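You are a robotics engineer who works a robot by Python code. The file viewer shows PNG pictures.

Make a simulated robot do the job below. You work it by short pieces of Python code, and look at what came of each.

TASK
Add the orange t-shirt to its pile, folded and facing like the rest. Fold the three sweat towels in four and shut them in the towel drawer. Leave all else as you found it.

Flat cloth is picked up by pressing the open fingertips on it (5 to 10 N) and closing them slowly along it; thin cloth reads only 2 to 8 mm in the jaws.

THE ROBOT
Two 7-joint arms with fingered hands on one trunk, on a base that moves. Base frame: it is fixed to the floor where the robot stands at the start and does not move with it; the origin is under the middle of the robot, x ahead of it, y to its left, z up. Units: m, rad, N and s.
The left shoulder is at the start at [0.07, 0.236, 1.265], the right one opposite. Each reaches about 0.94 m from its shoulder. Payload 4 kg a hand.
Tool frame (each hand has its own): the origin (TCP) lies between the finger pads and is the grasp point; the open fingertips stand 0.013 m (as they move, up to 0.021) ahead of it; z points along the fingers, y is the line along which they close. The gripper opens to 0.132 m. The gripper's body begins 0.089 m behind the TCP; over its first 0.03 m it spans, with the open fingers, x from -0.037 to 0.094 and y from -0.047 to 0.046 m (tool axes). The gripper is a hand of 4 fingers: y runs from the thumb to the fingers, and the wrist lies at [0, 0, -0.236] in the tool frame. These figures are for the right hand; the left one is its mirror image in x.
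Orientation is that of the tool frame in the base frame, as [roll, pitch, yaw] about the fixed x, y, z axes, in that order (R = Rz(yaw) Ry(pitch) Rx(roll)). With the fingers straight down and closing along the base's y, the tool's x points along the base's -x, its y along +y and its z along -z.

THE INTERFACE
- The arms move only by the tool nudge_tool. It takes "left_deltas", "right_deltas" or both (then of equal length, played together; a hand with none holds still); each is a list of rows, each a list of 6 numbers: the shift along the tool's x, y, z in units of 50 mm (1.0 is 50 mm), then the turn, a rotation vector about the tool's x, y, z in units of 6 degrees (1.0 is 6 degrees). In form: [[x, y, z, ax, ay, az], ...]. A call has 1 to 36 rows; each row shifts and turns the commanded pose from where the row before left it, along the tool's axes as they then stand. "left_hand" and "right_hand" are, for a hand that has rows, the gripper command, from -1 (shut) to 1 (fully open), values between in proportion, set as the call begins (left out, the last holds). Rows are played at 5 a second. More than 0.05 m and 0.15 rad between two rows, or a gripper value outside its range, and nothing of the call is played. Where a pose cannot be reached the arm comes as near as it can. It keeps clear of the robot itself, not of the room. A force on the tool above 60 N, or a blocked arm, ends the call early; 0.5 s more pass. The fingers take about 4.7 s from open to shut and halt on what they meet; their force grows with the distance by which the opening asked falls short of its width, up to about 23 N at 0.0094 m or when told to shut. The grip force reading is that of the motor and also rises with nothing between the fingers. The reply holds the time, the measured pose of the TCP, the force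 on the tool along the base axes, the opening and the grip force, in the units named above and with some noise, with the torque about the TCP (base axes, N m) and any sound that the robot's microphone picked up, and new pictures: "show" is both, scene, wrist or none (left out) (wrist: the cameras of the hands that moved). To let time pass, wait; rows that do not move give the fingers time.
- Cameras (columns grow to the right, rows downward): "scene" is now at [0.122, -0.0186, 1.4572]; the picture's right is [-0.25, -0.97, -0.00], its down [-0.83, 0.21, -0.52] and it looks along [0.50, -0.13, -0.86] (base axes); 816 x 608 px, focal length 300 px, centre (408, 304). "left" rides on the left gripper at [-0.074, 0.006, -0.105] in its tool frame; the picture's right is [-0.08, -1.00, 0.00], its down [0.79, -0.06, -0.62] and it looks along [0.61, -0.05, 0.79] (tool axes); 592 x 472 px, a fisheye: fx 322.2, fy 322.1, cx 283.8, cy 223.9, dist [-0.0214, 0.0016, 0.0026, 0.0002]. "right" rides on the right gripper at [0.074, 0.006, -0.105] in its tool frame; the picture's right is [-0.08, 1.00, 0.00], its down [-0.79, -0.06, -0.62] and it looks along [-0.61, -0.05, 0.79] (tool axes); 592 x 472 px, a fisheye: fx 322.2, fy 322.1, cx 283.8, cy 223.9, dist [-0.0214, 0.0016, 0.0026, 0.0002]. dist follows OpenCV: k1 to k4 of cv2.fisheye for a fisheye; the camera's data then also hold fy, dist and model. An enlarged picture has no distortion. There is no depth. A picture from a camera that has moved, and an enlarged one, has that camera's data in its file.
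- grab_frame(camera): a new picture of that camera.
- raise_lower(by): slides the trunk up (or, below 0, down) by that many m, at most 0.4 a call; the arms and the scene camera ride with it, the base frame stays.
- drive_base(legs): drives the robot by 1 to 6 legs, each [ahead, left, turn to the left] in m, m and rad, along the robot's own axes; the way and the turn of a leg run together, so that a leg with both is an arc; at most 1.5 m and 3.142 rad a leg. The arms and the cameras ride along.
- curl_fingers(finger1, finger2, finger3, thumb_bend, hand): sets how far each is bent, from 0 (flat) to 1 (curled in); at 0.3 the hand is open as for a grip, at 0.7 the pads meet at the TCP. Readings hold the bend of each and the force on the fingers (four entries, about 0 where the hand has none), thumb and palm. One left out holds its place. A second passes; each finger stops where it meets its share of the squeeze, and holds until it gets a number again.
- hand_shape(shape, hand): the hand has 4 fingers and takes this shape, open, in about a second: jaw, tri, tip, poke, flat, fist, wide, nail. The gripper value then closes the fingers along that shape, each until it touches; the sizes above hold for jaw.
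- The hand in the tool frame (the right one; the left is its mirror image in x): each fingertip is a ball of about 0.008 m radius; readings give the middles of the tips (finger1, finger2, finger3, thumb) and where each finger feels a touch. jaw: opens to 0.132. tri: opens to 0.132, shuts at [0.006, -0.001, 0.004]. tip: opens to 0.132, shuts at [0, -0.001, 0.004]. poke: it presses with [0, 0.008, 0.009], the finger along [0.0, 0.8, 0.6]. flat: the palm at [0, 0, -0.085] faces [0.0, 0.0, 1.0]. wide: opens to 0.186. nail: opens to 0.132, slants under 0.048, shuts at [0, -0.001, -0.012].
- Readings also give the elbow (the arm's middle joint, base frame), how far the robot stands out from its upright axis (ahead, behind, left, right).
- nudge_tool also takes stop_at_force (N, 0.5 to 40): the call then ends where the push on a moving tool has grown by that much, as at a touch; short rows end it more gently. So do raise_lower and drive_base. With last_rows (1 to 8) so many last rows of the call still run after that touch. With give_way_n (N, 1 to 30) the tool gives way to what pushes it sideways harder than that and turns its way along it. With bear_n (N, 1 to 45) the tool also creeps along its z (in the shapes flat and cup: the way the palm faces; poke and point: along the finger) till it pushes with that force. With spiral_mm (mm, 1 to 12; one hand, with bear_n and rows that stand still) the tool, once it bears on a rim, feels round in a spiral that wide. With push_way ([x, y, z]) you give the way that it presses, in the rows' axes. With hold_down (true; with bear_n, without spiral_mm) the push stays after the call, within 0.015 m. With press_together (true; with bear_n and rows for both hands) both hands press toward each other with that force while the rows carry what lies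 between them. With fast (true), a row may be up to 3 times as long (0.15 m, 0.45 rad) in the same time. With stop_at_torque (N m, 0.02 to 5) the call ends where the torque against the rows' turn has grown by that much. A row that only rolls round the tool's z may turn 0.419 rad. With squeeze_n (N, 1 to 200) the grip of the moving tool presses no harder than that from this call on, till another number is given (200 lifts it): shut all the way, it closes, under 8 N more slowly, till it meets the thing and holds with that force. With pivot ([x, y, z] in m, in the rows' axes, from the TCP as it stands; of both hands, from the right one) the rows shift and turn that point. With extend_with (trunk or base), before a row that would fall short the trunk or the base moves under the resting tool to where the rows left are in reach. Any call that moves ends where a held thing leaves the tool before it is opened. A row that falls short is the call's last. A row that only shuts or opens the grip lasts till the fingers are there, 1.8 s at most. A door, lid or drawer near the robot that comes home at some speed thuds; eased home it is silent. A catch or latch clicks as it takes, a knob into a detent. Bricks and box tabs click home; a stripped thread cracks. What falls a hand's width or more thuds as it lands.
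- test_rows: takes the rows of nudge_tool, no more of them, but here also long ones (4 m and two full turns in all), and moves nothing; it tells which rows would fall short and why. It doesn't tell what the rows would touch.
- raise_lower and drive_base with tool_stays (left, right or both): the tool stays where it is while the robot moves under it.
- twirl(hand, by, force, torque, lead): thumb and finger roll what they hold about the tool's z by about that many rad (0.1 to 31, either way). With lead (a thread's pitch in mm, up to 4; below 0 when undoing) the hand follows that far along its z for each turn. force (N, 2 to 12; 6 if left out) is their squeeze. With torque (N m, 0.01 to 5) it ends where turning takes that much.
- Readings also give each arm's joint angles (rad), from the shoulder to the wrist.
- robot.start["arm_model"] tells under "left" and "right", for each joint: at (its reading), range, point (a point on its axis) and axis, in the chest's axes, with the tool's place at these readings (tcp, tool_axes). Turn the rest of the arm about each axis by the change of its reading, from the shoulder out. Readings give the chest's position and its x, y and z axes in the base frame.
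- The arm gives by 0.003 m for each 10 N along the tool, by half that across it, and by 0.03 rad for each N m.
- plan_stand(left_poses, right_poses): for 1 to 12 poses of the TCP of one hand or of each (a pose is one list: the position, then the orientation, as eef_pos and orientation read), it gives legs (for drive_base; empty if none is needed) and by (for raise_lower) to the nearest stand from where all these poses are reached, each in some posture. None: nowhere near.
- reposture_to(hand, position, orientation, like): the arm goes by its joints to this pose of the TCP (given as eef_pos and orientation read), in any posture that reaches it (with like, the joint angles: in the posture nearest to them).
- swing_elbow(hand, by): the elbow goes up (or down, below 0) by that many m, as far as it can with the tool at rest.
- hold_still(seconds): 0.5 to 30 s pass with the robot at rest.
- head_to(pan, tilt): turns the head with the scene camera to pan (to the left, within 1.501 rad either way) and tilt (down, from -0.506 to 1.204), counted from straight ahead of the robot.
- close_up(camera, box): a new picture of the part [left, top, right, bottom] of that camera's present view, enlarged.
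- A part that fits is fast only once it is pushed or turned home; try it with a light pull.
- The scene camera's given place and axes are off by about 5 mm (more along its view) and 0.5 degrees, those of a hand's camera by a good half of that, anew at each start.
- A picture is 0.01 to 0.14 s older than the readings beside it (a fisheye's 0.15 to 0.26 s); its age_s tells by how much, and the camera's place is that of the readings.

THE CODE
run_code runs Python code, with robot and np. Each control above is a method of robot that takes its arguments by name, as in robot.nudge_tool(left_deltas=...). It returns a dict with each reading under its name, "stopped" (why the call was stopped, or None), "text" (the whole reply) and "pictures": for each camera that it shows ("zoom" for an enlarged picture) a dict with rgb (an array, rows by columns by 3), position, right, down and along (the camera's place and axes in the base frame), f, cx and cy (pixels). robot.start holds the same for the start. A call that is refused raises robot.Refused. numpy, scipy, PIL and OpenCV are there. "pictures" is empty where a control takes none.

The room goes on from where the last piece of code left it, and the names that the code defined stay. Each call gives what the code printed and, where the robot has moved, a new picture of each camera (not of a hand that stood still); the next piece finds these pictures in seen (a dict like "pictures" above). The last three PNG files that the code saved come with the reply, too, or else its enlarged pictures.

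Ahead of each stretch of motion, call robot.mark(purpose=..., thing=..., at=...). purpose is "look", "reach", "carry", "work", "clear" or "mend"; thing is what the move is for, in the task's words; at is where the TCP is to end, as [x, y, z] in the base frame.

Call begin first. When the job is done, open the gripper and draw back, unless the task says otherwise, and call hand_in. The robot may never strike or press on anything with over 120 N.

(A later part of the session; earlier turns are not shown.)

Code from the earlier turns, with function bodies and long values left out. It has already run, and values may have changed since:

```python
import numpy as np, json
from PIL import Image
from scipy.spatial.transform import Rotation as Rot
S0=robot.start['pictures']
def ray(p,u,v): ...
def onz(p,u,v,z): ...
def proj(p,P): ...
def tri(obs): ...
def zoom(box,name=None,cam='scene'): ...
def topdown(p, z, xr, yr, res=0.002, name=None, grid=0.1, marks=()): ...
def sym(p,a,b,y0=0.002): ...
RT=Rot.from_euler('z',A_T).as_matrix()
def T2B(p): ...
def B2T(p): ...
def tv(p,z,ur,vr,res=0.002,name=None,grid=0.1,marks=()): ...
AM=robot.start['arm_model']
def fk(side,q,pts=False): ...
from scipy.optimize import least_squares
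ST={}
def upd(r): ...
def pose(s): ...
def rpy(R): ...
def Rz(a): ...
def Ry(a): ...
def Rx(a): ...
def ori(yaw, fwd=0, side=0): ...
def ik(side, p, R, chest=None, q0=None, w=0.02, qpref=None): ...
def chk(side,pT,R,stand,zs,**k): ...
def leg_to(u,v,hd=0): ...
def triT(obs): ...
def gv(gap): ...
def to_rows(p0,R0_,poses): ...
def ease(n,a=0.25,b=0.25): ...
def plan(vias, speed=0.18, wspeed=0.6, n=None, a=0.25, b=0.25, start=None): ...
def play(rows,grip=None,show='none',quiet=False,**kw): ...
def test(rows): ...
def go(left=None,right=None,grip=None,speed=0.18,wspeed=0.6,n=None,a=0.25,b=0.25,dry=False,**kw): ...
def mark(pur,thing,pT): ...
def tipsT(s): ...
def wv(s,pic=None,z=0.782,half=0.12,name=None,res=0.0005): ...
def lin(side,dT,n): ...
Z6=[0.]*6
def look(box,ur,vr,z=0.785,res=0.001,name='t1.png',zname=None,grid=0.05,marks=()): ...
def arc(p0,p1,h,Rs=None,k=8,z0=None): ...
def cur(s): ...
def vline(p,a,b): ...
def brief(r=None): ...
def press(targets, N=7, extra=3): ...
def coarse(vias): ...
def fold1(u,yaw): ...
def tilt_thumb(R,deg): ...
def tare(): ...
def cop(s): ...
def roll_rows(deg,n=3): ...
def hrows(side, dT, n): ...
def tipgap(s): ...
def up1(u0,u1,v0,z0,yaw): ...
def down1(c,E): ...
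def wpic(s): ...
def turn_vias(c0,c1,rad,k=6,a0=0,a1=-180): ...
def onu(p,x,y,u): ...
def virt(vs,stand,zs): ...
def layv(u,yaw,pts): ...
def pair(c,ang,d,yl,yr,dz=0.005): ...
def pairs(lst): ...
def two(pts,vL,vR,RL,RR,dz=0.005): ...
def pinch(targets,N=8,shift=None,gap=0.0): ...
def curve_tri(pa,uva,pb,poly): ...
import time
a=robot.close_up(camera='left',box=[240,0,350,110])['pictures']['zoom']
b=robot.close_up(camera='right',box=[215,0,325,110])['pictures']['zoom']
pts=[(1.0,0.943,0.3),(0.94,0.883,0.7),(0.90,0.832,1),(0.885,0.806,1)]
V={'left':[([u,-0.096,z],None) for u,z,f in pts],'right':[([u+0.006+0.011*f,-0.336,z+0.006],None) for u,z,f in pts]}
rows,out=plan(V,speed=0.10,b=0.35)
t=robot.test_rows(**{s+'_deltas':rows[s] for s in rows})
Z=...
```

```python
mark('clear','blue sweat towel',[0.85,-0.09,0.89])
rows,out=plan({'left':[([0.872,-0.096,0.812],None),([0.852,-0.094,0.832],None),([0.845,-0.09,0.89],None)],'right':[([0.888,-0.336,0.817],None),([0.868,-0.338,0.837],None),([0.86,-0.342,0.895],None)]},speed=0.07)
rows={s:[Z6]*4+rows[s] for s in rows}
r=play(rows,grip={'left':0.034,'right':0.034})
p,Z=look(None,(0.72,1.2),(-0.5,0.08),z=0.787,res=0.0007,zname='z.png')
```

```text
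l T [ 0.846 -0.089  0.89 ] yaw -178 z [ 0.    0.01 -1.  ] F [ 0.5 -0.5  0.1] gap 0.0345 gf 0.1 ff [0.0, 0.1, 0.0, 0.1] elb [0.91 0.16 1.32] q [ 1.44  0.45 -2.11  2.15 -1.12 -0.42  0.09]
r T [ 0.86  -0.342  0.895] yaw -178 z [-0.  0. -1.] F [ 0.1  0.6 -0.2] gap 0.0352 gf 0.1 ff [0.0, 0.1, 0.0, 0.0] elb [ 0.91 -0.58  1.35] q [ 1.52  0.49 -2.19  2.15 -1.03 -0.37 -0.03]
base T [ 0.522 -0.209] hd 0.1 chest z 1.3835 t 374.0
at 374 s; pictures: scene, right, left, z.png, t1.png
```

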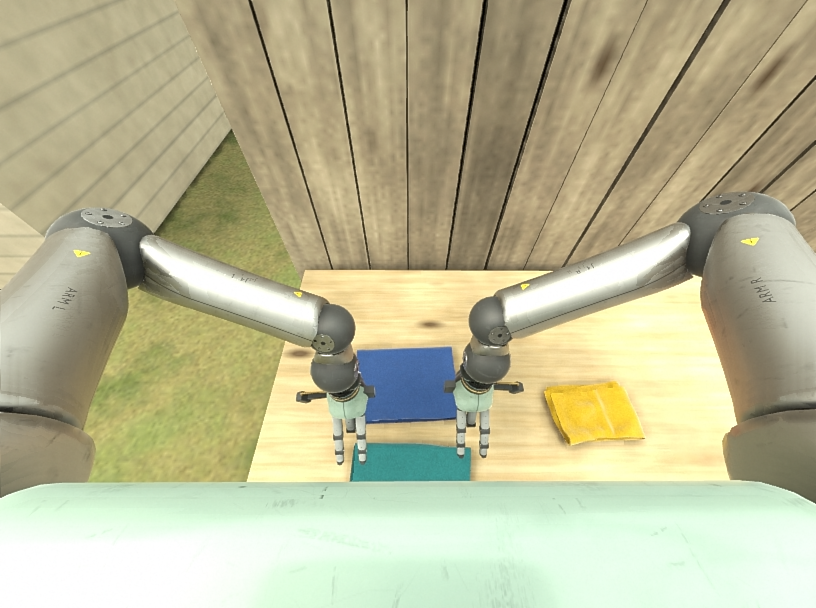

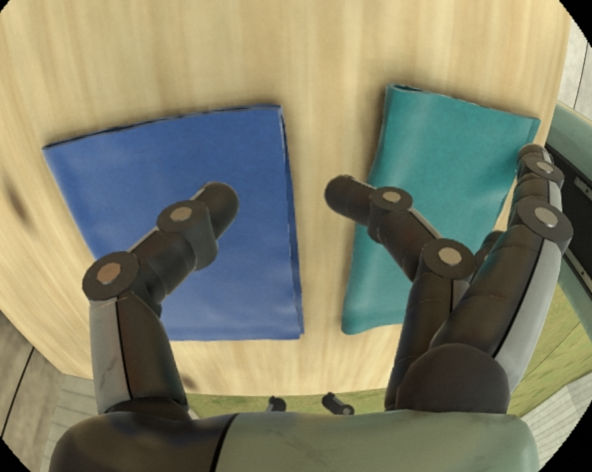

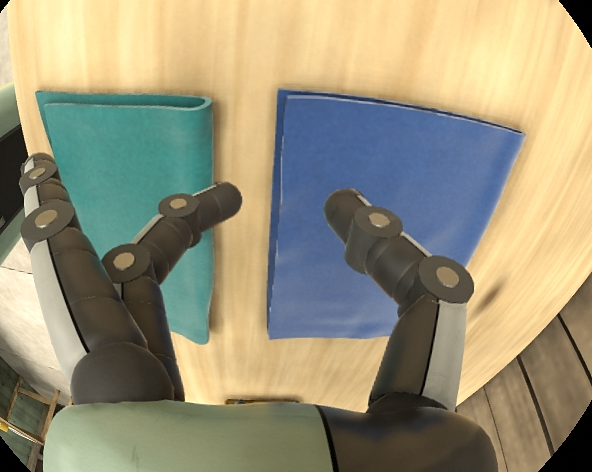

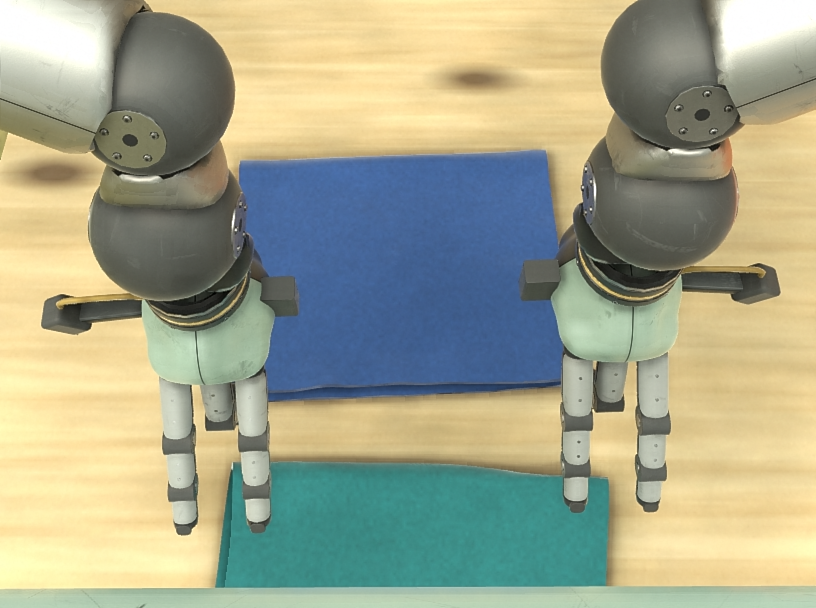

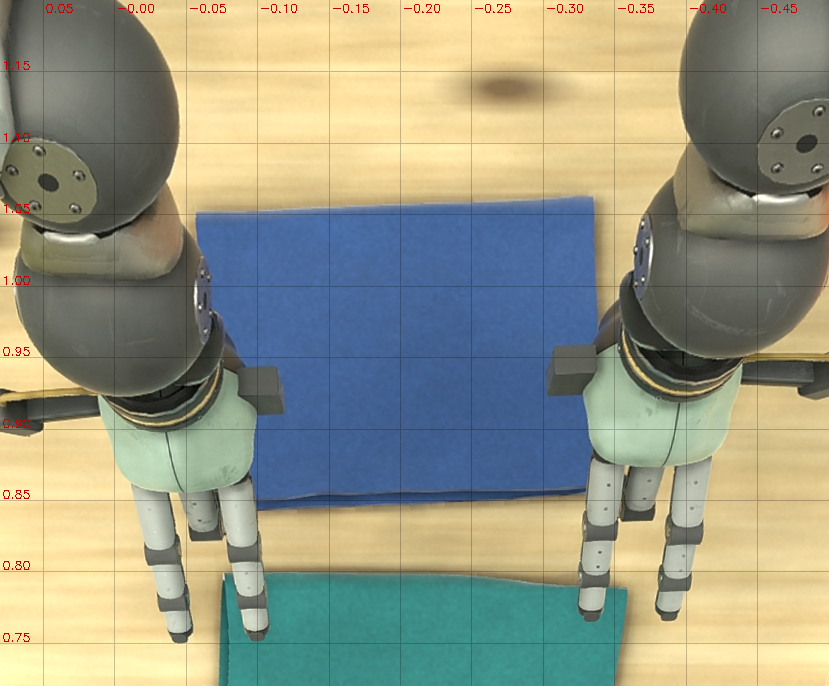

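```python
print(type(S0), S0.keys() if isinstance(S0,dict) else len(S0))
P0=S0['pictures'] if 'pictures' in S0 else S0
for k in P0: print(k,P0[k]['rgb'].shape,B2T(P0[k]['position']).round(3))
Image.fromarray(P0['scene']['rgb']).resize((1224,912),Image.LANCZOS).save('s0.png')
Image.fromarray(np.hstack([P0['left']['rgb'],P0['right']['rgb']])).save('w.png')
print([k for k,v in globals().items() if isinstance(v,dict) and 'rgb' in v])
print(r['text'])
```

```text
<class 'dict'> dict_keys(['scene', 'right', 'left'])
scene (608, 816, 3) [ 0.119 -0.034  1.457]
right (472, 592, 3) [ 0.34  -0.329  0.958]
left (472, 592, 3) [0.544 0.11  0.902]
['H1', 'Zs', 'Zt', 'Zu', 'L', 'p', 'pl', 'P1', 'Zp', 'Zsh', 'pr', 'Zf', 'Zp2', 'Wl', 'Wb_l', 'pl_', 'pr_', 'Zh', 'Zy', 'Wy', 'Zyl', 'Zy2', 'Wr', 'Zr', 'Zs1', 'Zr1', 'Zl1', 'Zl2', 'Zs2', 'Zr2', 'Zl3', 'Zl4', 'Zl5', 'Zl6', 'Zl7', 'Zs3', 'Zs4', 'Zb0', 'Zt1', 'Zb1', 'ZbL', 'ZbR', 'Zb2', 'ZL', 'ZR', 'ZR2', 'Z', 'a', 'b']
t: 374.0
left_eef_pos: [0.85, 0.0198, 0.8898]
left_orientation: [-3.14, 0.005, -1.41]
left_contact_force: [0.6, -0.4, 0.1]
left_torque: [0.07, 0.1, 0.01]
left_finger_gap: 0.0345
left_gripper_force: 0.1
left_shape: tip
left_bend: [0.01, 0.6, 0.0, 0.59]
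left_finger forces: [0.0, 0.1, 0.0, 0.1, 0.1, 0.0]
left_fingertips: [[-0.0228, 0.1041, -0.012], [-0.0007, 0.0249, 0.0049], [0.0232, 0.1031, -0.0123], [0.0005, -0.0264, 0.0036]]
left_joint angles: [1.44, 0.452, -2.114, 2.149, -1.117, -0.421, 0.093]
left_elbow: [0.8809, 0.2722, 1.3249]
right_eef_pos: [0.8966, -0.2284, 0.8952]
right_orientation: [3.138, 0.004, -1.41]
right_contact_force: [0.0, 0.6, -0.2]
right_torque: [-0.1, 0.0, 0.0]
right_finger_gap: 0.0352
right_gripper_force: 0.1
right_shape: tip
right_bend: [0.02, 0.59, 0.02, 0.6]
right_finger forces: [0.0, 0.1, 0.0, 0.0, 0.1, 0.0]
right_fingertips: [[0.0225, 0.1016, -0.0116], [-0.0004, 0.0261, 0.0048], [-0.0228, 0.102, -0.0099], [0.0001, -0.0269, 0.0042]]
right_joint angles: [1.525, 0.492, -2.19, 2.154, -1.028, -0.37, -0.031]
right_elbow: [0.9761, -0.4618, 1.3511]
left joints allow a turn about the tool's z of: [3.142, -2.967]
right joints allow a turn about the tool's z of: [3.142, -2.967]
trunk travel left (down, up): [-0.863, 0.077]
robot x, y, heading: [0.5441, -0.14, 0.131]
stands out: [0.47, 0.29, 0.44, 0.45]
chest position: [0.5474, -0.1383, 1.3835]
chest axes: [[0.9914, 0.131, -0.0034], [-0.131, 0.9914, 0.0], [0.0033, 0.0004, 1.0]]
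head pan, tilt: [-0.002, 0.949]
at 374 s; pictures: s0.png, w.png
```

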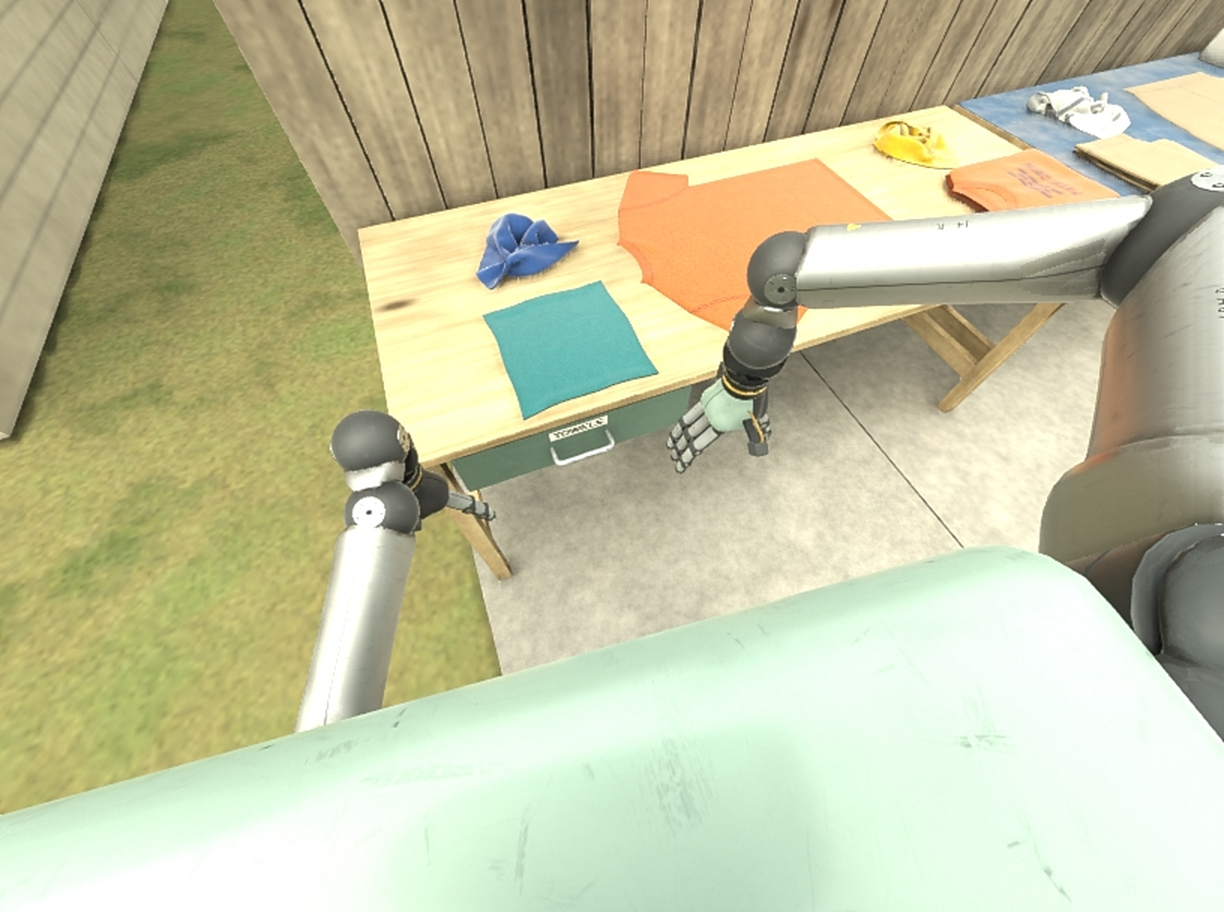

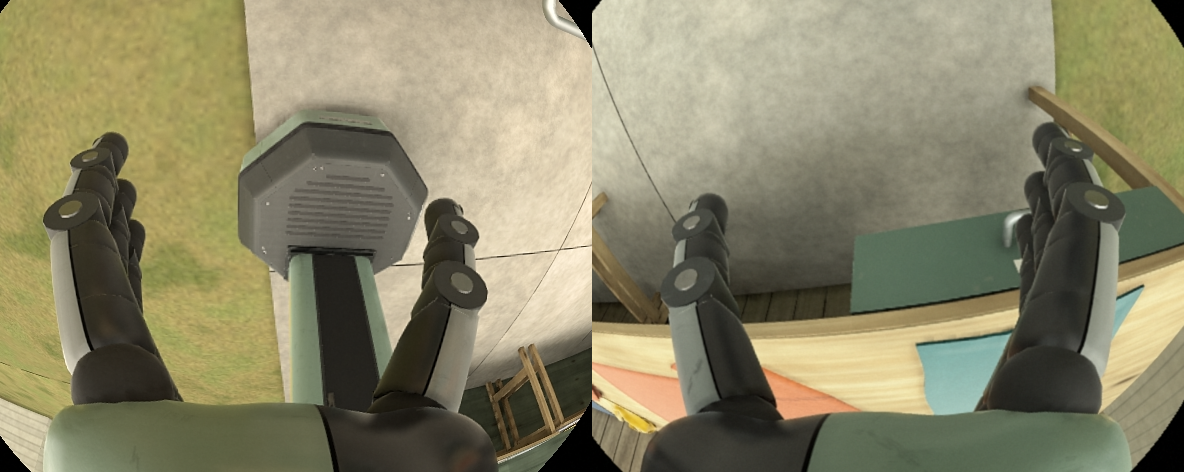

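```python
def crop(p,box,k):
    return np.array(Image.fromarray(p['rgb']).crop(box).resize(((box[2]-box[0])*k,(box[3]-box[1])*k),Image.BICUBIC))
Image.fromarray(crop(S0['scene'],(290,240,490,340),6)).save('s0.png')
Image.fromarray(np.hstack([crop(S0['left'],(512,0,592,80),6),crop(S0['right'],(380,190,460,270),6)])).save('w.png')
for k in ['H1','P1','Zs','Zt','Zu','Zh']:
    q=globals()[k]; print(k,q['rgb'].shape,B2T(q['position']).round(3),B2T(q['along']).round(2),q['f'])
```

```text
H1 (608, 816, 3) [ 0.105 -0.084  1.492] [ 0.46 -0.68 -0.57] 299.5
P1 (608, 816, 3) [ 0.486 -0.873  1.563] [ 0.58  0.   -0.81] 299.5
Zs (608, 816, 3) [ 0.105 -0.084  1.492] [ 0.46 -0.68 -0.57] 2428.2
Zt (608, 816, 3) [ 0.105 -0.084  1.492] [ 0.46 -0.68 -0.57] 1437.8
Zu (608, 816, 3) [ 0.105 -0.084  1.492] [ 0.46 -0.68 -0.57] 954.8
Zh (608, 816, 3) [ 0.7   -0.884  1.652] [ 0.58 -0.   -0.81] 910.6
at 374 s; pictures: s0.png, w.png
```

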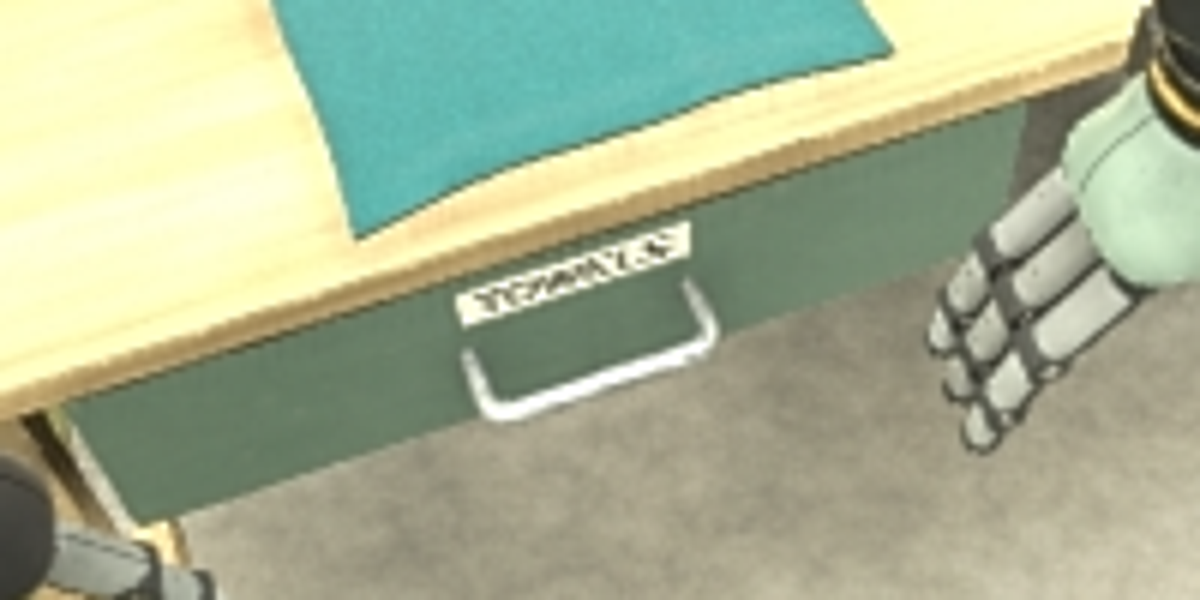

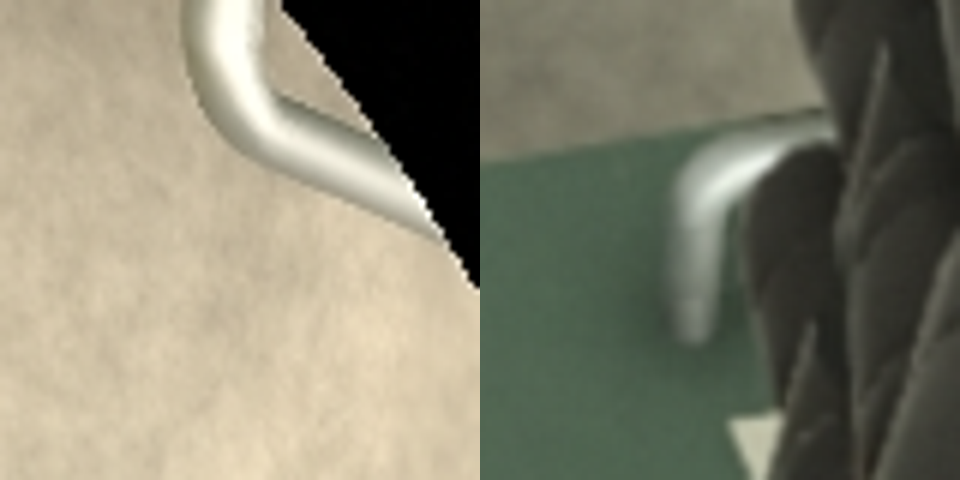

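```python
sc=lambda x,y:(S0['scene'],290+x/6-0.5+0.08,240+y/6-0.5+0.08)
lf=lambda x,y:(S0['left'],512+x/6-0.42,y/6-0.42)
rt=lambda x,y:(S0['right'],380+(x-480)/6-0.42,190+y/6-0.42)
print('left bend',triT([sc(495,412),lf(245,110)]))
print('right bend',triT([sc(712,338),rt(715,180)]))
print('right foot',triT([sc(688,286),rt(690,330)]))
print('label BR',triT([sc(691,255),rt(728,420)]))
print('front top right',triT([sc(1025,105),(S0['right'],851-592,311)]))
print('front bottom left',triT([sc(140,525),(S0['right'],1156-592,187)]))
for uu in (0.60,0.61):
  print([onu(*q,uu).round(3) for q in [sc(62,408),sc(140,525),sc(1025,105),(S0['right'],855-592,237),sc(468,356),sc(688,286)]])
```

```text
left bend (array([ 0.5709, -0.1004,  0.6918]), array([0.003, 0.003]))
right bend (array([ 0.5815, -0.2201,  0.6814]), array([0.0007, 0.0007]))
right foot (array([ 0.6191, -0.222 ,  0.6803]), array([0.0029, 0.0029]))
label BR (array([ 0.617 , -0.2232,  0.7094]), array([0.0023, 0.0023]))
front top right (array([ 0.6162, -0.4108,  0.7468]), array([0.0053, 0.0053]))
front bottom left (array([0.6185, 0.0839, 0.6249]), array([0.0008, 0.0008]))
[array([0.6  , 0.083, 0.771]), array([0.6  , 0.08 , 0.654]), array([ 0.6  , -0.395,  0.766]), array([ 0.6  , -0.411,  0.645]), array([ 0.6  , -0.098,  0.708]), array([ 0.6  , -0.214,  0.705])]
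[array([0.61 , 0.085, 0.757]), array([0.61 , 0.082, 0.638]), array([ 0.61 , -0.402,  0.752]), array([ 0.61 , -0.414,  0.633]), array([ 0.61 , -0.099,  0.692]), array([ 0.61 , -0.218,  0.69 ])]
at 374 s; pictures: none, as the robot has not moved
```

```python
def reach(stand,zs,side,pT,R,q0=None):
    Rc=Rz(stand[2]); p=Rc.T@(np.array(pT)-[stand[0],stand[1],zs]); Rr=Rc.T@RT.T@R
    if side=='right' and q0 is None: pass
    best=None
    for qq in ([q0] if q0 is not None else [[1.2,0.4,-1.9,1.5,-1.0,-0.3,0],[0.3,0.4,-0.5,1.5,0,-1.0,0]]):
        q,e,er,el=ik(side,p,Rr,q0=np.array(qq),w=0.01)
        if best is None or e+0.2*er<best[1]+0.2*best[2]-1e-4: best=(q,e,er,el)
        if e<0.002 and er<0.01: break
    q,e,er,el=best
    lo,hi=np.array(AM[side]['range']).T
    return e+0.2*er,np.minimum(q-lo,hi-q).min(),q,Rc@el+[stand[0],stand[1],zs]
SETS={'H0':('left',[0.575,-0.16,0.686],ori(-180,50)),'H1':('left',[0.23,-0.16,0.686],ori(-180,50)),
 'teal':('left',[0.72,-0.21,0.797],ori(-90)),'tealD':('left',[0.42,-0.09,0.66],ori(-90)),
 'bL':('left',[0.88,-0.2,0.797],ori(-270)),'bR':('right',[1.02,-0.2,0.8],ori(90)),
 'bLD':('left',[0.34,-0.24,0.66],ori(-270)),'bRD':('right',[0.48,-0.24,0.66],ori(90)),
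 'yR':('right',[0.87,-0.77,0.8],ori(90)),'yL':('left',[0.87,-0.77,0.8],ori(-90))}
for yaw in (-90,-270): print('left',yaw,'camera at',(RT.T@ori(yaw)@[-0.074,0,0]).round(2))
for yaw in (90,270): print('right',yaw,'camera at',(RT.T@ori(yaw)@[0.074,0,0]).round(2))
for stand in [(0.3,-0.55,0),(0.35,-0.55,20),(0.42,-0.55,35),(0.42,-0.58,50),(0.2,-0.45,0),(0.3,-0.6,45)]:
    for zs in (1.2,):
        print(stand,zs,' '.join('%s:%.0f/%.2f'%(k,*(lambda x:(x[0]*1000,x[1]))(reach(stand,zs,*v))) for k,v in SETS.items()))
```

```text
left -90 camera at [-0.07 -0.    0.  ]
left -270 camera at [0.07 0.   0.  ]
right 90 camera at [-0.07  0.    0.  ]
right 270 camera at [ 0.07 -0.    0.  ]
(0.3, -0.55, 0) 1.2 H0:0/0.35 H1:170/0.03 teal:0/0.03 tealD:0/0.33 bL:0/0.03 bR:219/0.03 bLD:0/0.05 bRD:35/0.03 yR:0/0.03 yL:60/0.03
(0.35, -0.55, 20) 1.2 H0:0/0.40 H1:0/0.03 teal:0/0.03 tealD:0/0.36 bL:0/0.03 bR:69/0.03 bLD:3/0.03 bRD:0/0.05 yR:0/0.03 yL:142/0.03
(0.42, -0.55, 35) 1.2 H0:0/0.40 H1:0/0.17 teal:0/0.03 tealD:0/0.39 bL:0/0.03 bR:0/0.03 bLD:0/0.03 bRD:0/0.13 yR:0/0.14 yL:176/0.03
(0.42, -0.58, 50) 1.2 H0:0/0.52 H1:107/0.03 teal:0/0.03 tealD:0/0.23 bL:2/0.03 bR:0/0.03 bLD:0/0.19 bRD:0/0.03 yR:0/0.06 yL:192/0.03
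(0.2, -0.45, 0) 1.2 H0:0/0.38 H1:124/0.03 teal:0/0.03 tealD:0/0.29 bL:0/0.03 bR:213/0.03 bLD:0/0.14 bRD:0/0.11 yR:0/0.03 yL:171/0.03
(0.3, -0.6, 45) 1.2 H0:0/0.68 H1:0/0.57 teal:0/0.03 tealD:0/0.13 bL:52/0.03 bR:33/0.14 bLD:0/0.15 bRD:0/0.03 yR:0/0.38 yL:251/0.03
at 374 s; pictures: none, as the robot has not moved
```

```python
def ik2(side,p,R,q0):
    lo,hi=np.array(AM[side]['range']).T
    def f(q):
        t,Rt=fk(side,q); m=np.minimum(q-lo,hi-q)
        return np.r_[(t-p)*30,Rot.from_matrix(Rt@R.T).as_rotvec()*6,0.1*np.maximum(0,0.5-m)]
    s=least_squares(f,np.clip(q0,lo+.04,hi-.04),bounds=(lo+.02,hi-.02),max_nfev=40)
    t,Rt,P,_=fk(side,s.x,True)
    return s.x,np.linalg.norm(t-p),np.linalg.norm(Rot.from_matrix(Rt@R.T).as_rotvec()),P[3]
def reach(stand,zs,side,pT,R,q0=None):
    Rc=Rz(stand[2]); p=Rc.T@(np.array(pT)-[stand[0],stand[1],zs]); Rr=Rc.T@RT.T@R
    lo,hi=np.array(AM[side]['range']).T; best=None
    for qq in ([q0] if q0 is not None else [[1.2,0.4,-1.9,1.5,-1.0,-0.3,0],[0.3,0.4,-0.5,1.5,0,-1.0,0]]):
        q,e,er,el=ik2(side,p,Rr,np.array(qq,float)); m=np.minimum(q-lo,hi-q).min()
        c=(e+0.2*er,m,q,Rc@el+[stand[0],stand[1],zs])
        if best is None or c[0]*50-c[1]<best[0]*50-best[1]: best=c
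        if c[0]<0.002 and m>0.25: break
    return best
SETS={'H0':('left',[0.575,-0.16,0.686],ori(-180,50)),'H1':('left',[0.23,-0.16,0.686],ori(-180,50)),
 'teal':('left',[0.72,-0.21,0.797],ori(-90)),'tealD':('left',[0.42,-0.09,0.67],ori(-90)),
 'bL':('left',[0.88,-0.2,0.797],ori(-90)),'bR':('right',[1.02,-0.2,0.8],ori(270)),
 'bLD':('left',[0.34,-0.24,0.67],ori(-90)),'bRD':('right',[0.48,-0.24,0.67],ori(270)),
 'yR':('right',[0.87,-0.77,0.8],ori(90)),'yRD':('right',[0.36,-0.31,0.67],ori(180))}
t0=time.time()
for stand in [(0.42,-0.53,30),(0.42,-0.55,40),(0.36,-0.55,35),(0.45,-0.52,40),(0.30,-0.55,35)]:
    for zs in (1.15,1.28):
        print(stand,zs,' '.join('%s:%.0f/%.2f'%(k,*(lambda x:(x[0]*1000,x[1]))(reach(stand,zs,*v))) for k,v in SETS.items()))
print(time.time()-t0)
```

```text
(0.42, -0.53, 30) 1.15 H0:0/0.21 H1:0/0.02 teal:0/0.40 tealD:0/0.16 bL:0/0.41 bR:0/0.12 bLD:42/0.02 bRD:0/0.03 yR:0/0.11 yRD:0/0.10
(0.42, -0.53, 30) 1.28 H0:0/0.50 H1:0/0.30 teal:0/0.43 tealD:0/0.51 bL:0/0.43 bR:0/0.13 bLD:0/0.32 bRD:0/0.10 yR:0/0.34 yRD:0/0.21
(0.42, -0.55, 40) 1.15 H0:0/0.27 H1:0/0.37 teal:0/0.43 tealD:0/0.27 bL:0/0.33 bR:0/0.29 bLD:24/0.02 bRD:0/0.02 yR:0/0.03 yRD:0/0.11
(0.42, -0.55, 40) 1.28 H0:0/0.50 H1:0/0.50 teal:0/0.44 tealD:0/0.57 bL:0/0.27 bR:0/0.27 bLD:0/0.35 bRD:0/0.06 yR:0/0.28 yRD:0/0.20
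(0.36, -0.55, 35) 1.15 H0:0/0.29 H1:0/0.35 teal:0/0.42 tealD:0/0.30 bL:0/0.27 bR:0/0.22 bLD:19/0.02 bRD:0/0.03 yR:0/0.25 yRD:0/0.09
(0.36, -0.55, 35) 1.28 H0:0/0.50 H1:0/0.50 teal:0/0.44 tealD:0/0.55 bL:0/0.19 bR:22/0.15 bLD:0/0.36 bRD:0/0.10 yR:0/0.47 yRD:0/0.27
(0.45, -0.52, 40) 1.15 H0:0/0.21 H1:0/0.22 teal:0/0.43 tealD:0/0.18 bL:0/0.37 bR:0/0.35 bLD:35/0.02 bRD:1/0.02 yR:8/0.02 yRD:0/0.10
(0.45, -0.52, 40) 1.28 H0:0/0.50 H1:0/0.46 teal:0/0.43 tealD:0/0.53 bL:0/0.35 bR:0/0.40 bLD:0/0.32 bRD:0/0.11 yR:0/0.23 yRD:0/0.21
(0.3, -0.55, 35) 1.15 H0:0/0.37 H1:0/0.39 teal:0/0.42 tealD:0/0.40 bL:0/0.07 bR:30/0.14 bLD:0/0.03 bRD:0/0.07 yR:0/0.16 yRD:0/0.07
(0.3, -0.55, 35) 1.28 H0:0/0.50 H1:0/0.53 teal:0/0.44 tealD:0/0.60 bL:7/0.02 bR:61/0.14 bLD:0/0.43 bRD:0/0.15 yR:0/0.44 yRD:0/0.33
5.765510082244873
at 374 s; pictures: none, as the robot has not moved
```

```python
mark('reach','towel drawer',[0.59,-0.255,0.89])
leg=leg_to(0.42,-0.55,40); print(leg)
r=robot.drive_base(legs=[leg]); brief(r)
```

```text
[-0.21692131161077757, -0.2915835026114037, 0.6958317007977318]
l T [ 0.593 -0.251  0.89 ] yaw -138 z [-0.    0.01 -1.  ] F [0.9 0.1 0.2] gap 0.0345 gf 0.0 ff [0.1, 0.0, 0.1, 0.0] elb [ 0.49 -0.02  1.32] q [ 1.44  0.45 -2.11  2.15 -1.12 -0.42  0.09]
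r T [ 0.767 -0.435  0.895] yaw -138 z [-0.01  0.   -1.  ] F [-0.1  0.6  0. ] gap 0.0352 gf 0.0 ff [0.1, 0.0, 0.0, 0.1] elb [ 0.96 -0.59  1.35] q [ 1.52  0.49 -2.19  2.15 -1.03 -0.37 -0.03]
base T [ 0.422 -0.55 ] hd 40.3 chest z 1.3834 t 376.8
at 377 s; pictures: scene, right, left
```

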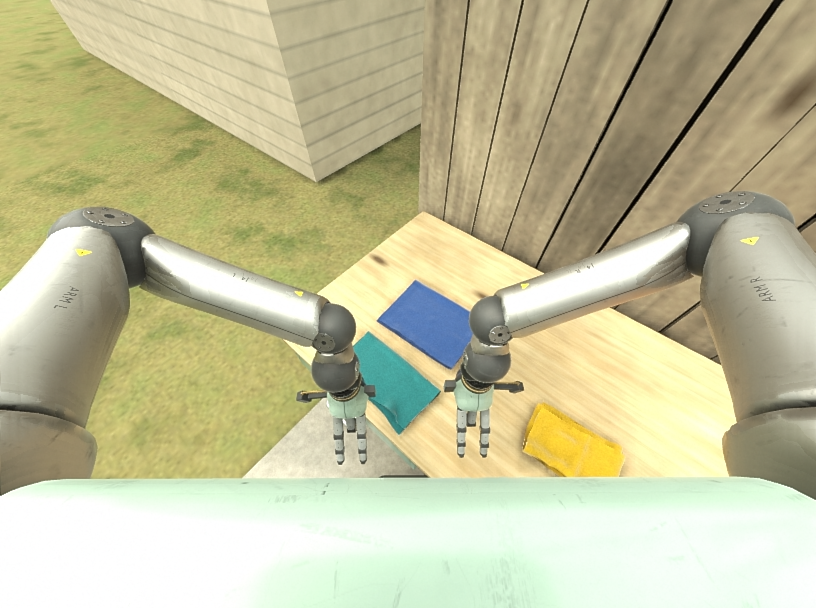

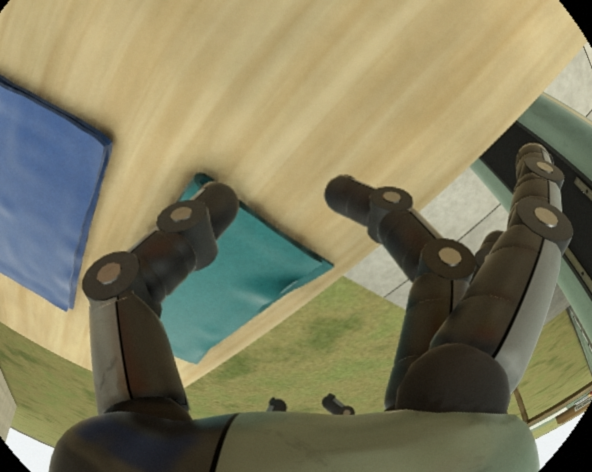

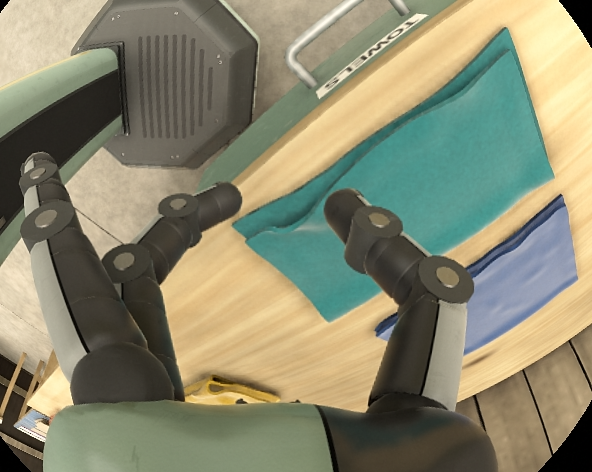

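```python
Wh0=seen['left']; Zh0=robot.close_up(camera='left',box=[260,0,440,120])['pictures']['zoom']
mark('reach','towel drawer',[0.51,-0.16,0.735])
RH=ori(-180,55)
zH=(RT.T@RH)[:,2]; print(zH)
pre=np.array([0.575,-0.16,0.686])-0.075*zH
V={'left':[([0.535,-0.21,0.86],ori(-160,20)),(pre,RH)]}
rows,out=plan(V,speed=0.16,wspeed=0.6)
t=robot.test_rows(left_deltas=rows['left']); print(t['text'][:100],pre)
if 'every row is in reach' in t['text']:
    upd(robot.hand_shape(shape='jaw',hand='left'))
    r=play(rows,grip={'left':0.05})
    Wh1=wpic('left')
    p=robot.grab_frame(camera='scene')['pictures']['scene']
Image.fromarray(Zh0['rgb']).save('z0.png')
```

```text
[ 8.19152044e-01 -1.23999986e-17 -5.73576436e-01]
every row is in reach
left fingertips at the last pose, as now bent (base frame): [[0.459, -0.079, 0 [ 0.5135636  -0.16        0.72901823]
l T [ 0.513 -0.16   0.728] yaw 180 z [ 0.82 -0.   -0.57] F [ 0.7 -0.3  0.6] gap 0.0506 gf 0.0 ff [0.0, 0.0, 0.1, 0.0] elb [ 0.22 -0.07  1.17] q [ 0.46  0.93 -2.13  1.49  0.88  0.01 -2.18]
r T [ 0.766 -0.433  0.895] yaw -138 z [-0.01  0.   -1.  ] F [-0.   0.5  0. ] gap 0.0352 gf 0.1 ff [0.0, 0.0, 0.1, 0.0] elb [ 0.96 -0.59  1.35] q [ 1.52  0.49 -2.19  2.15 -1.03 -0.37 -0.04]
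base T [ 0.422 -0.55 ] hd 40.3 chest z 1.3834 t 380.8
at 381 s; pictures: scene, left, z0.png
```

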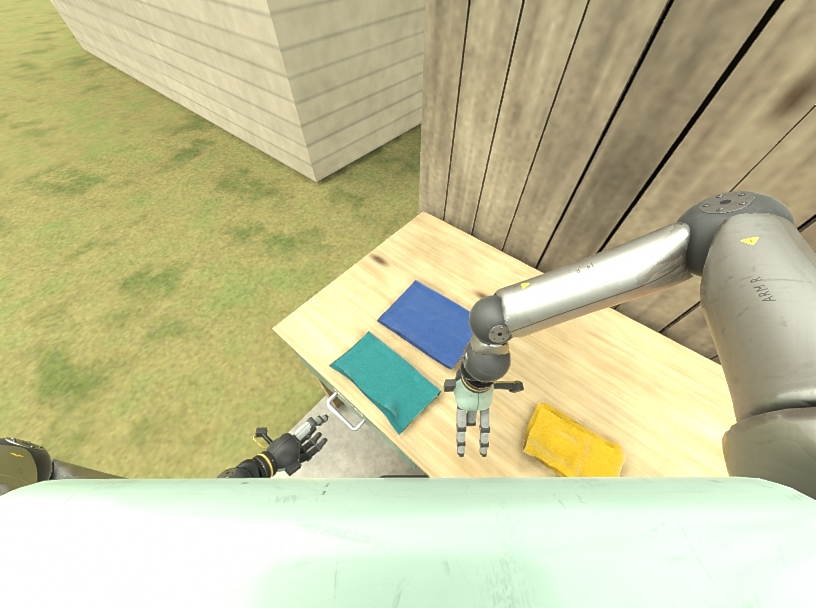

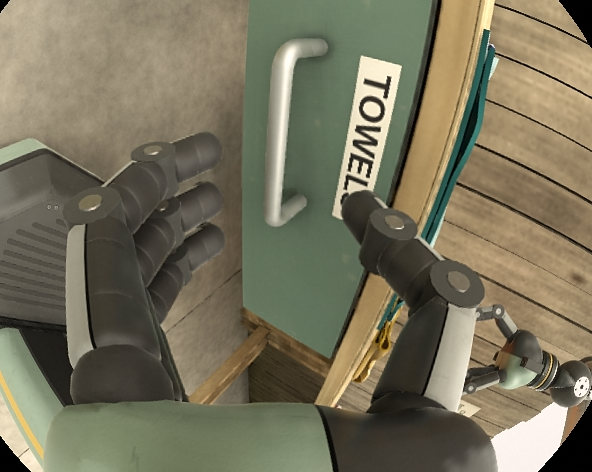

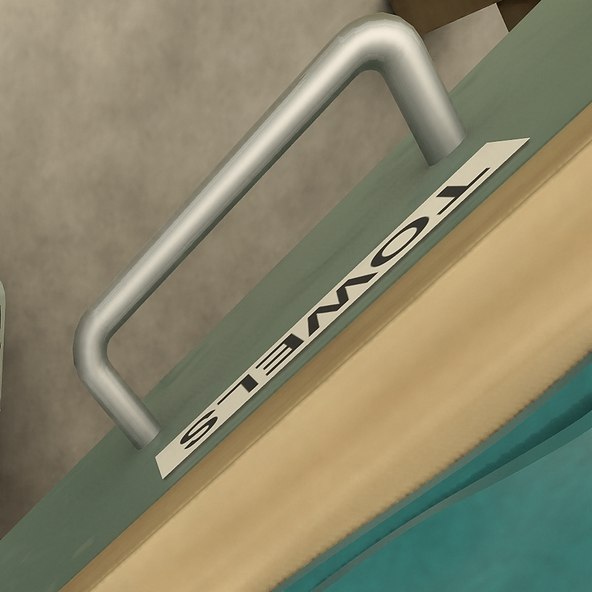

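```python
print('L bend',triT([(Zh0,385,40),(Wh1,288,52)]))
print('R bend',triT([(Zh0,90,350),(Wh1,274,218)]))
print('L foot',triT([(Zh0,447,152),(Wh1,322,47)]))
print('R foot',triT([(Zh0,148,438),(Wh1,301,201)]))
print('label',triT([(Zh0,487,142),(Wh1,361,56)]),triT([(Zh0,529,139),(Wh1,401,64)]),triT([(Zh0,155,457),(Wh1,333,217)]))
# bar line from two viewing planes
def plane(p,a,b):
    o,d1=ray(p,*a);_,d2=ray(p,*b);n=np.cross(d1,d2);n/=np.linalg.norm(n);return B2T(n),n@o
n1,c1=plane(Zh0,(330,85),(125,295));n2,c2=plane(Wh1,(282,80),(274,195))
for v in(-0.12,-0.16,-0.2):
    print(v,np.linalg.solve(np.array([n1,n2,[0,1,0]]),[c1,c2,v]).round(4))
print(ST['left_fingertips'])
```

```text
L bend (array([ 0.5789, -0.1091,  0.6812]), array([0.0002, 0.0002]))
R bend (array([ 0.5767, -0.2244,  0.682 ]), array([0.0004, 0.0004]))
L foot (array([ 0.6143, -0.1079,  0.683 ]), array([0.0007, 0.0007]))
R foot (array([ 0.6127, -0.2282,  0.6825]), array([0.0001, 0.0001]))
label (array([ 0.6131, -0.1078,  0.7112]), array([0.0001, 0.0001])) (array([ 0.6137, -0.1072,  0.7362]), array([0.0006, 0.0006])) (array([ 0.6115, -0.2281,  0.7127]), array([0.0007, 0.0007]))
-0.12 [ 0.5765 -0.12    0.6801]
-0.16 [ 0.5749 -0.16    0.6814]
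-0.2 [ 0.5733 -0.2     0.6826]
[[-0.0228, 0.0328, 0.0053], [-0.0003, 0.0329, 0.0046], [0.0236, 0.0326, 0.0048], [-0.0002, -0.0345, 0.0031]]
at 381 s; pictures: none, as the robot has not moved
```

```python
g=np.array([0.575,-0.167,0.6815])+0.006*zH
mark('reach','towel drawer',g)
r=go(left=[(g,RH)],grip={'left':0.034},speed=0.08,b=0.4)
r=play({'left':[Z6]*7},grip={'left':0.0})
print(tipgap('left'),ST['left_finger forces'])
```

```text
l T [ 0.58  -0.166  0.678] yaw 180 z [ 0.82  0.   -0.58] F [ 0.7 -0.1  0.7] gap 0.0332 gf 0.1 ff [0.0, 0.1, 0.0, 0.0] elb [ 0.27 -0.09  1.13] q [ 0.44  0.73 -2.05  1.25  0.79 -0.02 -2.09]
r T [ 0.766 -0.434  0.895] yaw -138 z [-0.01  0.   -1.  ] F [-0.2  0.4 -0.1] gap 0.0352 gf 0.1 ff [0.0, 0.1, 0.0, 0.0] elb [ 0.96 -0.59  1.35] q [ 1.52  0.49 -2.19  2.15 -1.03 -0.37 -0.04]
base T [ 0.422 -0.55 ] hd 40.3 chest z 1.3834 t 382.8
l T [ 0.583 -0.166  0.677] yaw 180 z [ 0.82  0.   -0.58] F [ 5.9 -0.1  0.5] gap 0.0 gf 23.1 ff [2.9, 0.0, 4.5, 0.0] elb [ 0.27 -0.1   1.13] q [ 0.44  0.73 -2.05  1.25  0.78 -0.02 -2.09]
r T [ 0.767 -0.434  0.894] yaw -138 z [-0.01  0.   -1.  ] F [-0.   0.5  0.2] gap 0.0352 gf 0.1 ff [0.1, 0.0, 0.0, 0.1] elb [ 0.96 -0.59  1.35] q [ 1.52  0.49 -2.19  2.15 -1.03 -0.37 -0.04]
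base T [ 0.422 -0.55 ] hd 40.3 chest z 1.3832 t 385.8
0.0116 [2.9, 0.0, 4.5, 0.0, 0.0, 0.0]
at 386 s; pictures: scene, left
```

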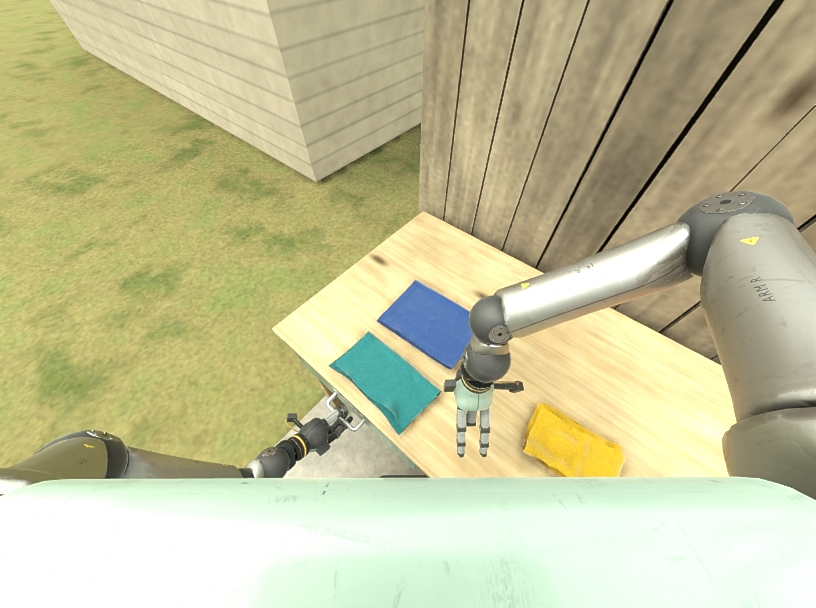

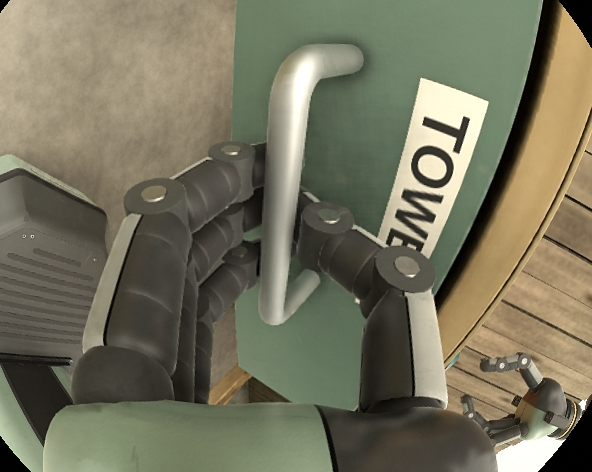

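```python
c=cur('left'); tgt=c+[-0.20,0,0]
mark('work','towel drawer',tgt)
rows,out=plan({'left':[(tgt,None)]},speed=0.11,a=0.4,b=0.25)
full,_=plan({'left':[(c+[-0.38,0,0],None)]},speed=0.11)
t=robot.test_rows(left_deltas=full['left']); print(t['text'][:300])
r=play(rows,give_way_n=8)
```

```text
every row is in reach
left fingertips at the last pose, as now bent (base frame): [[0.218, -0.117, 0.676], [0.221, -0.14, 0.669], [0.227, -0.163, 0.676], [0.225, -0.14, 0.681]]
l T [ 0.387 -0.165  0.678] yaw -180 z [ 0.82  0.   -0.57] F [12.3  1.5  0.4] gap 0.0 gf 23.3 ff [3.6, 0.0, 5.2, 0.0] elb [ 0.18 -0.12  1.14] q [ 0.13  0.86 -2.04  1.09  1.09  0.21 -2.03]
r T [ 0.767 -0.433  0.894] yaw -138 z [-0.01  0.   -1.  ] F [-0.2  0.3  0.1] gap 0.0352 gf 0.1 ff [0.0, 0.0, 0.0, 0.0] elb [ 0.96 -0.59  1.35] q [ 1.52  0.49 -2.19  2.15 -1.03 -0.37 -0.04]
base T [ 0.422 -0.55 ] hd 40.3 chest z 1.3833 t 388.8
at 389 s; pictures: scene, left
```

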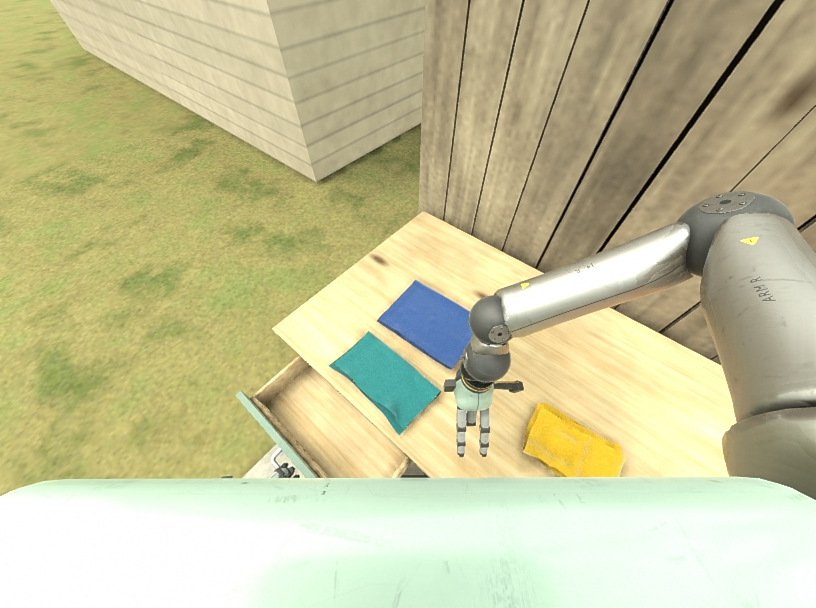

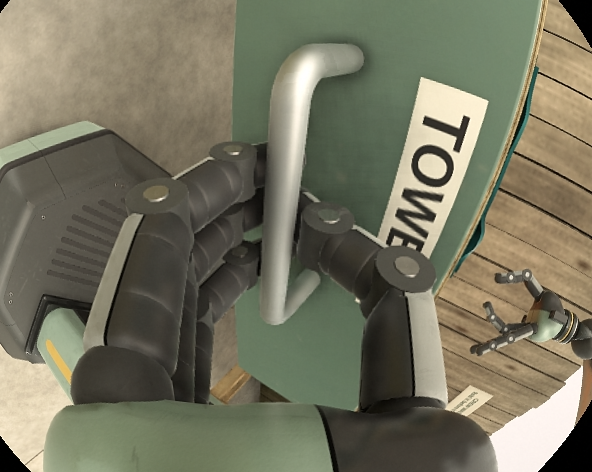

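```python
sg=robot.close_up(camera='left',box=[430,370,510,430])['pictures']['zoom']; Image.fromarray(sg['rgb']).rotate(180).save('sg.png')
c=cur('left'); tgt=c+[-0.16,0,0]
mark('work','towel drawer',tgt)
r=play({'left':lin('left',[-0.16,0,0],16)},give_way_n=8,stop_at_force=10)
Zd=zoom([180,330,460,490],'z.png')
```

```text
l T [ 0.226 -0.165  0.678] yaw 180 z [ 0.82  0.   -0.57] F [12.2  4.5  0.5] gap 0.0 gf 22.6 ff [4.2, 0.0, 5.6, 0.1] elb [ 0.13 -0.25  1.1 ] q [-0.38  0.63 -1.33  0.37  1.25  0.84 -1.8 ]
r T [ 0.766 -0.433  0.894] yaw -138 z [-0.01  0.   -1.  ] F [-0.3  0.3  0. ] gap 0.0352 gf 0.1 ff [0.1, 0.1, 0.1, 0.0] elb [ 0.96 -0.59  1.35] q [ 1.52  0.49 -2.19  2.15 -1.03 -0.37 -0.04]
base T [ 0.422 -0.55 ] hd 40.3 chest z 1.3835 t 395.6
at 396 s; pictures: scene, left, sg.png, z.png
```

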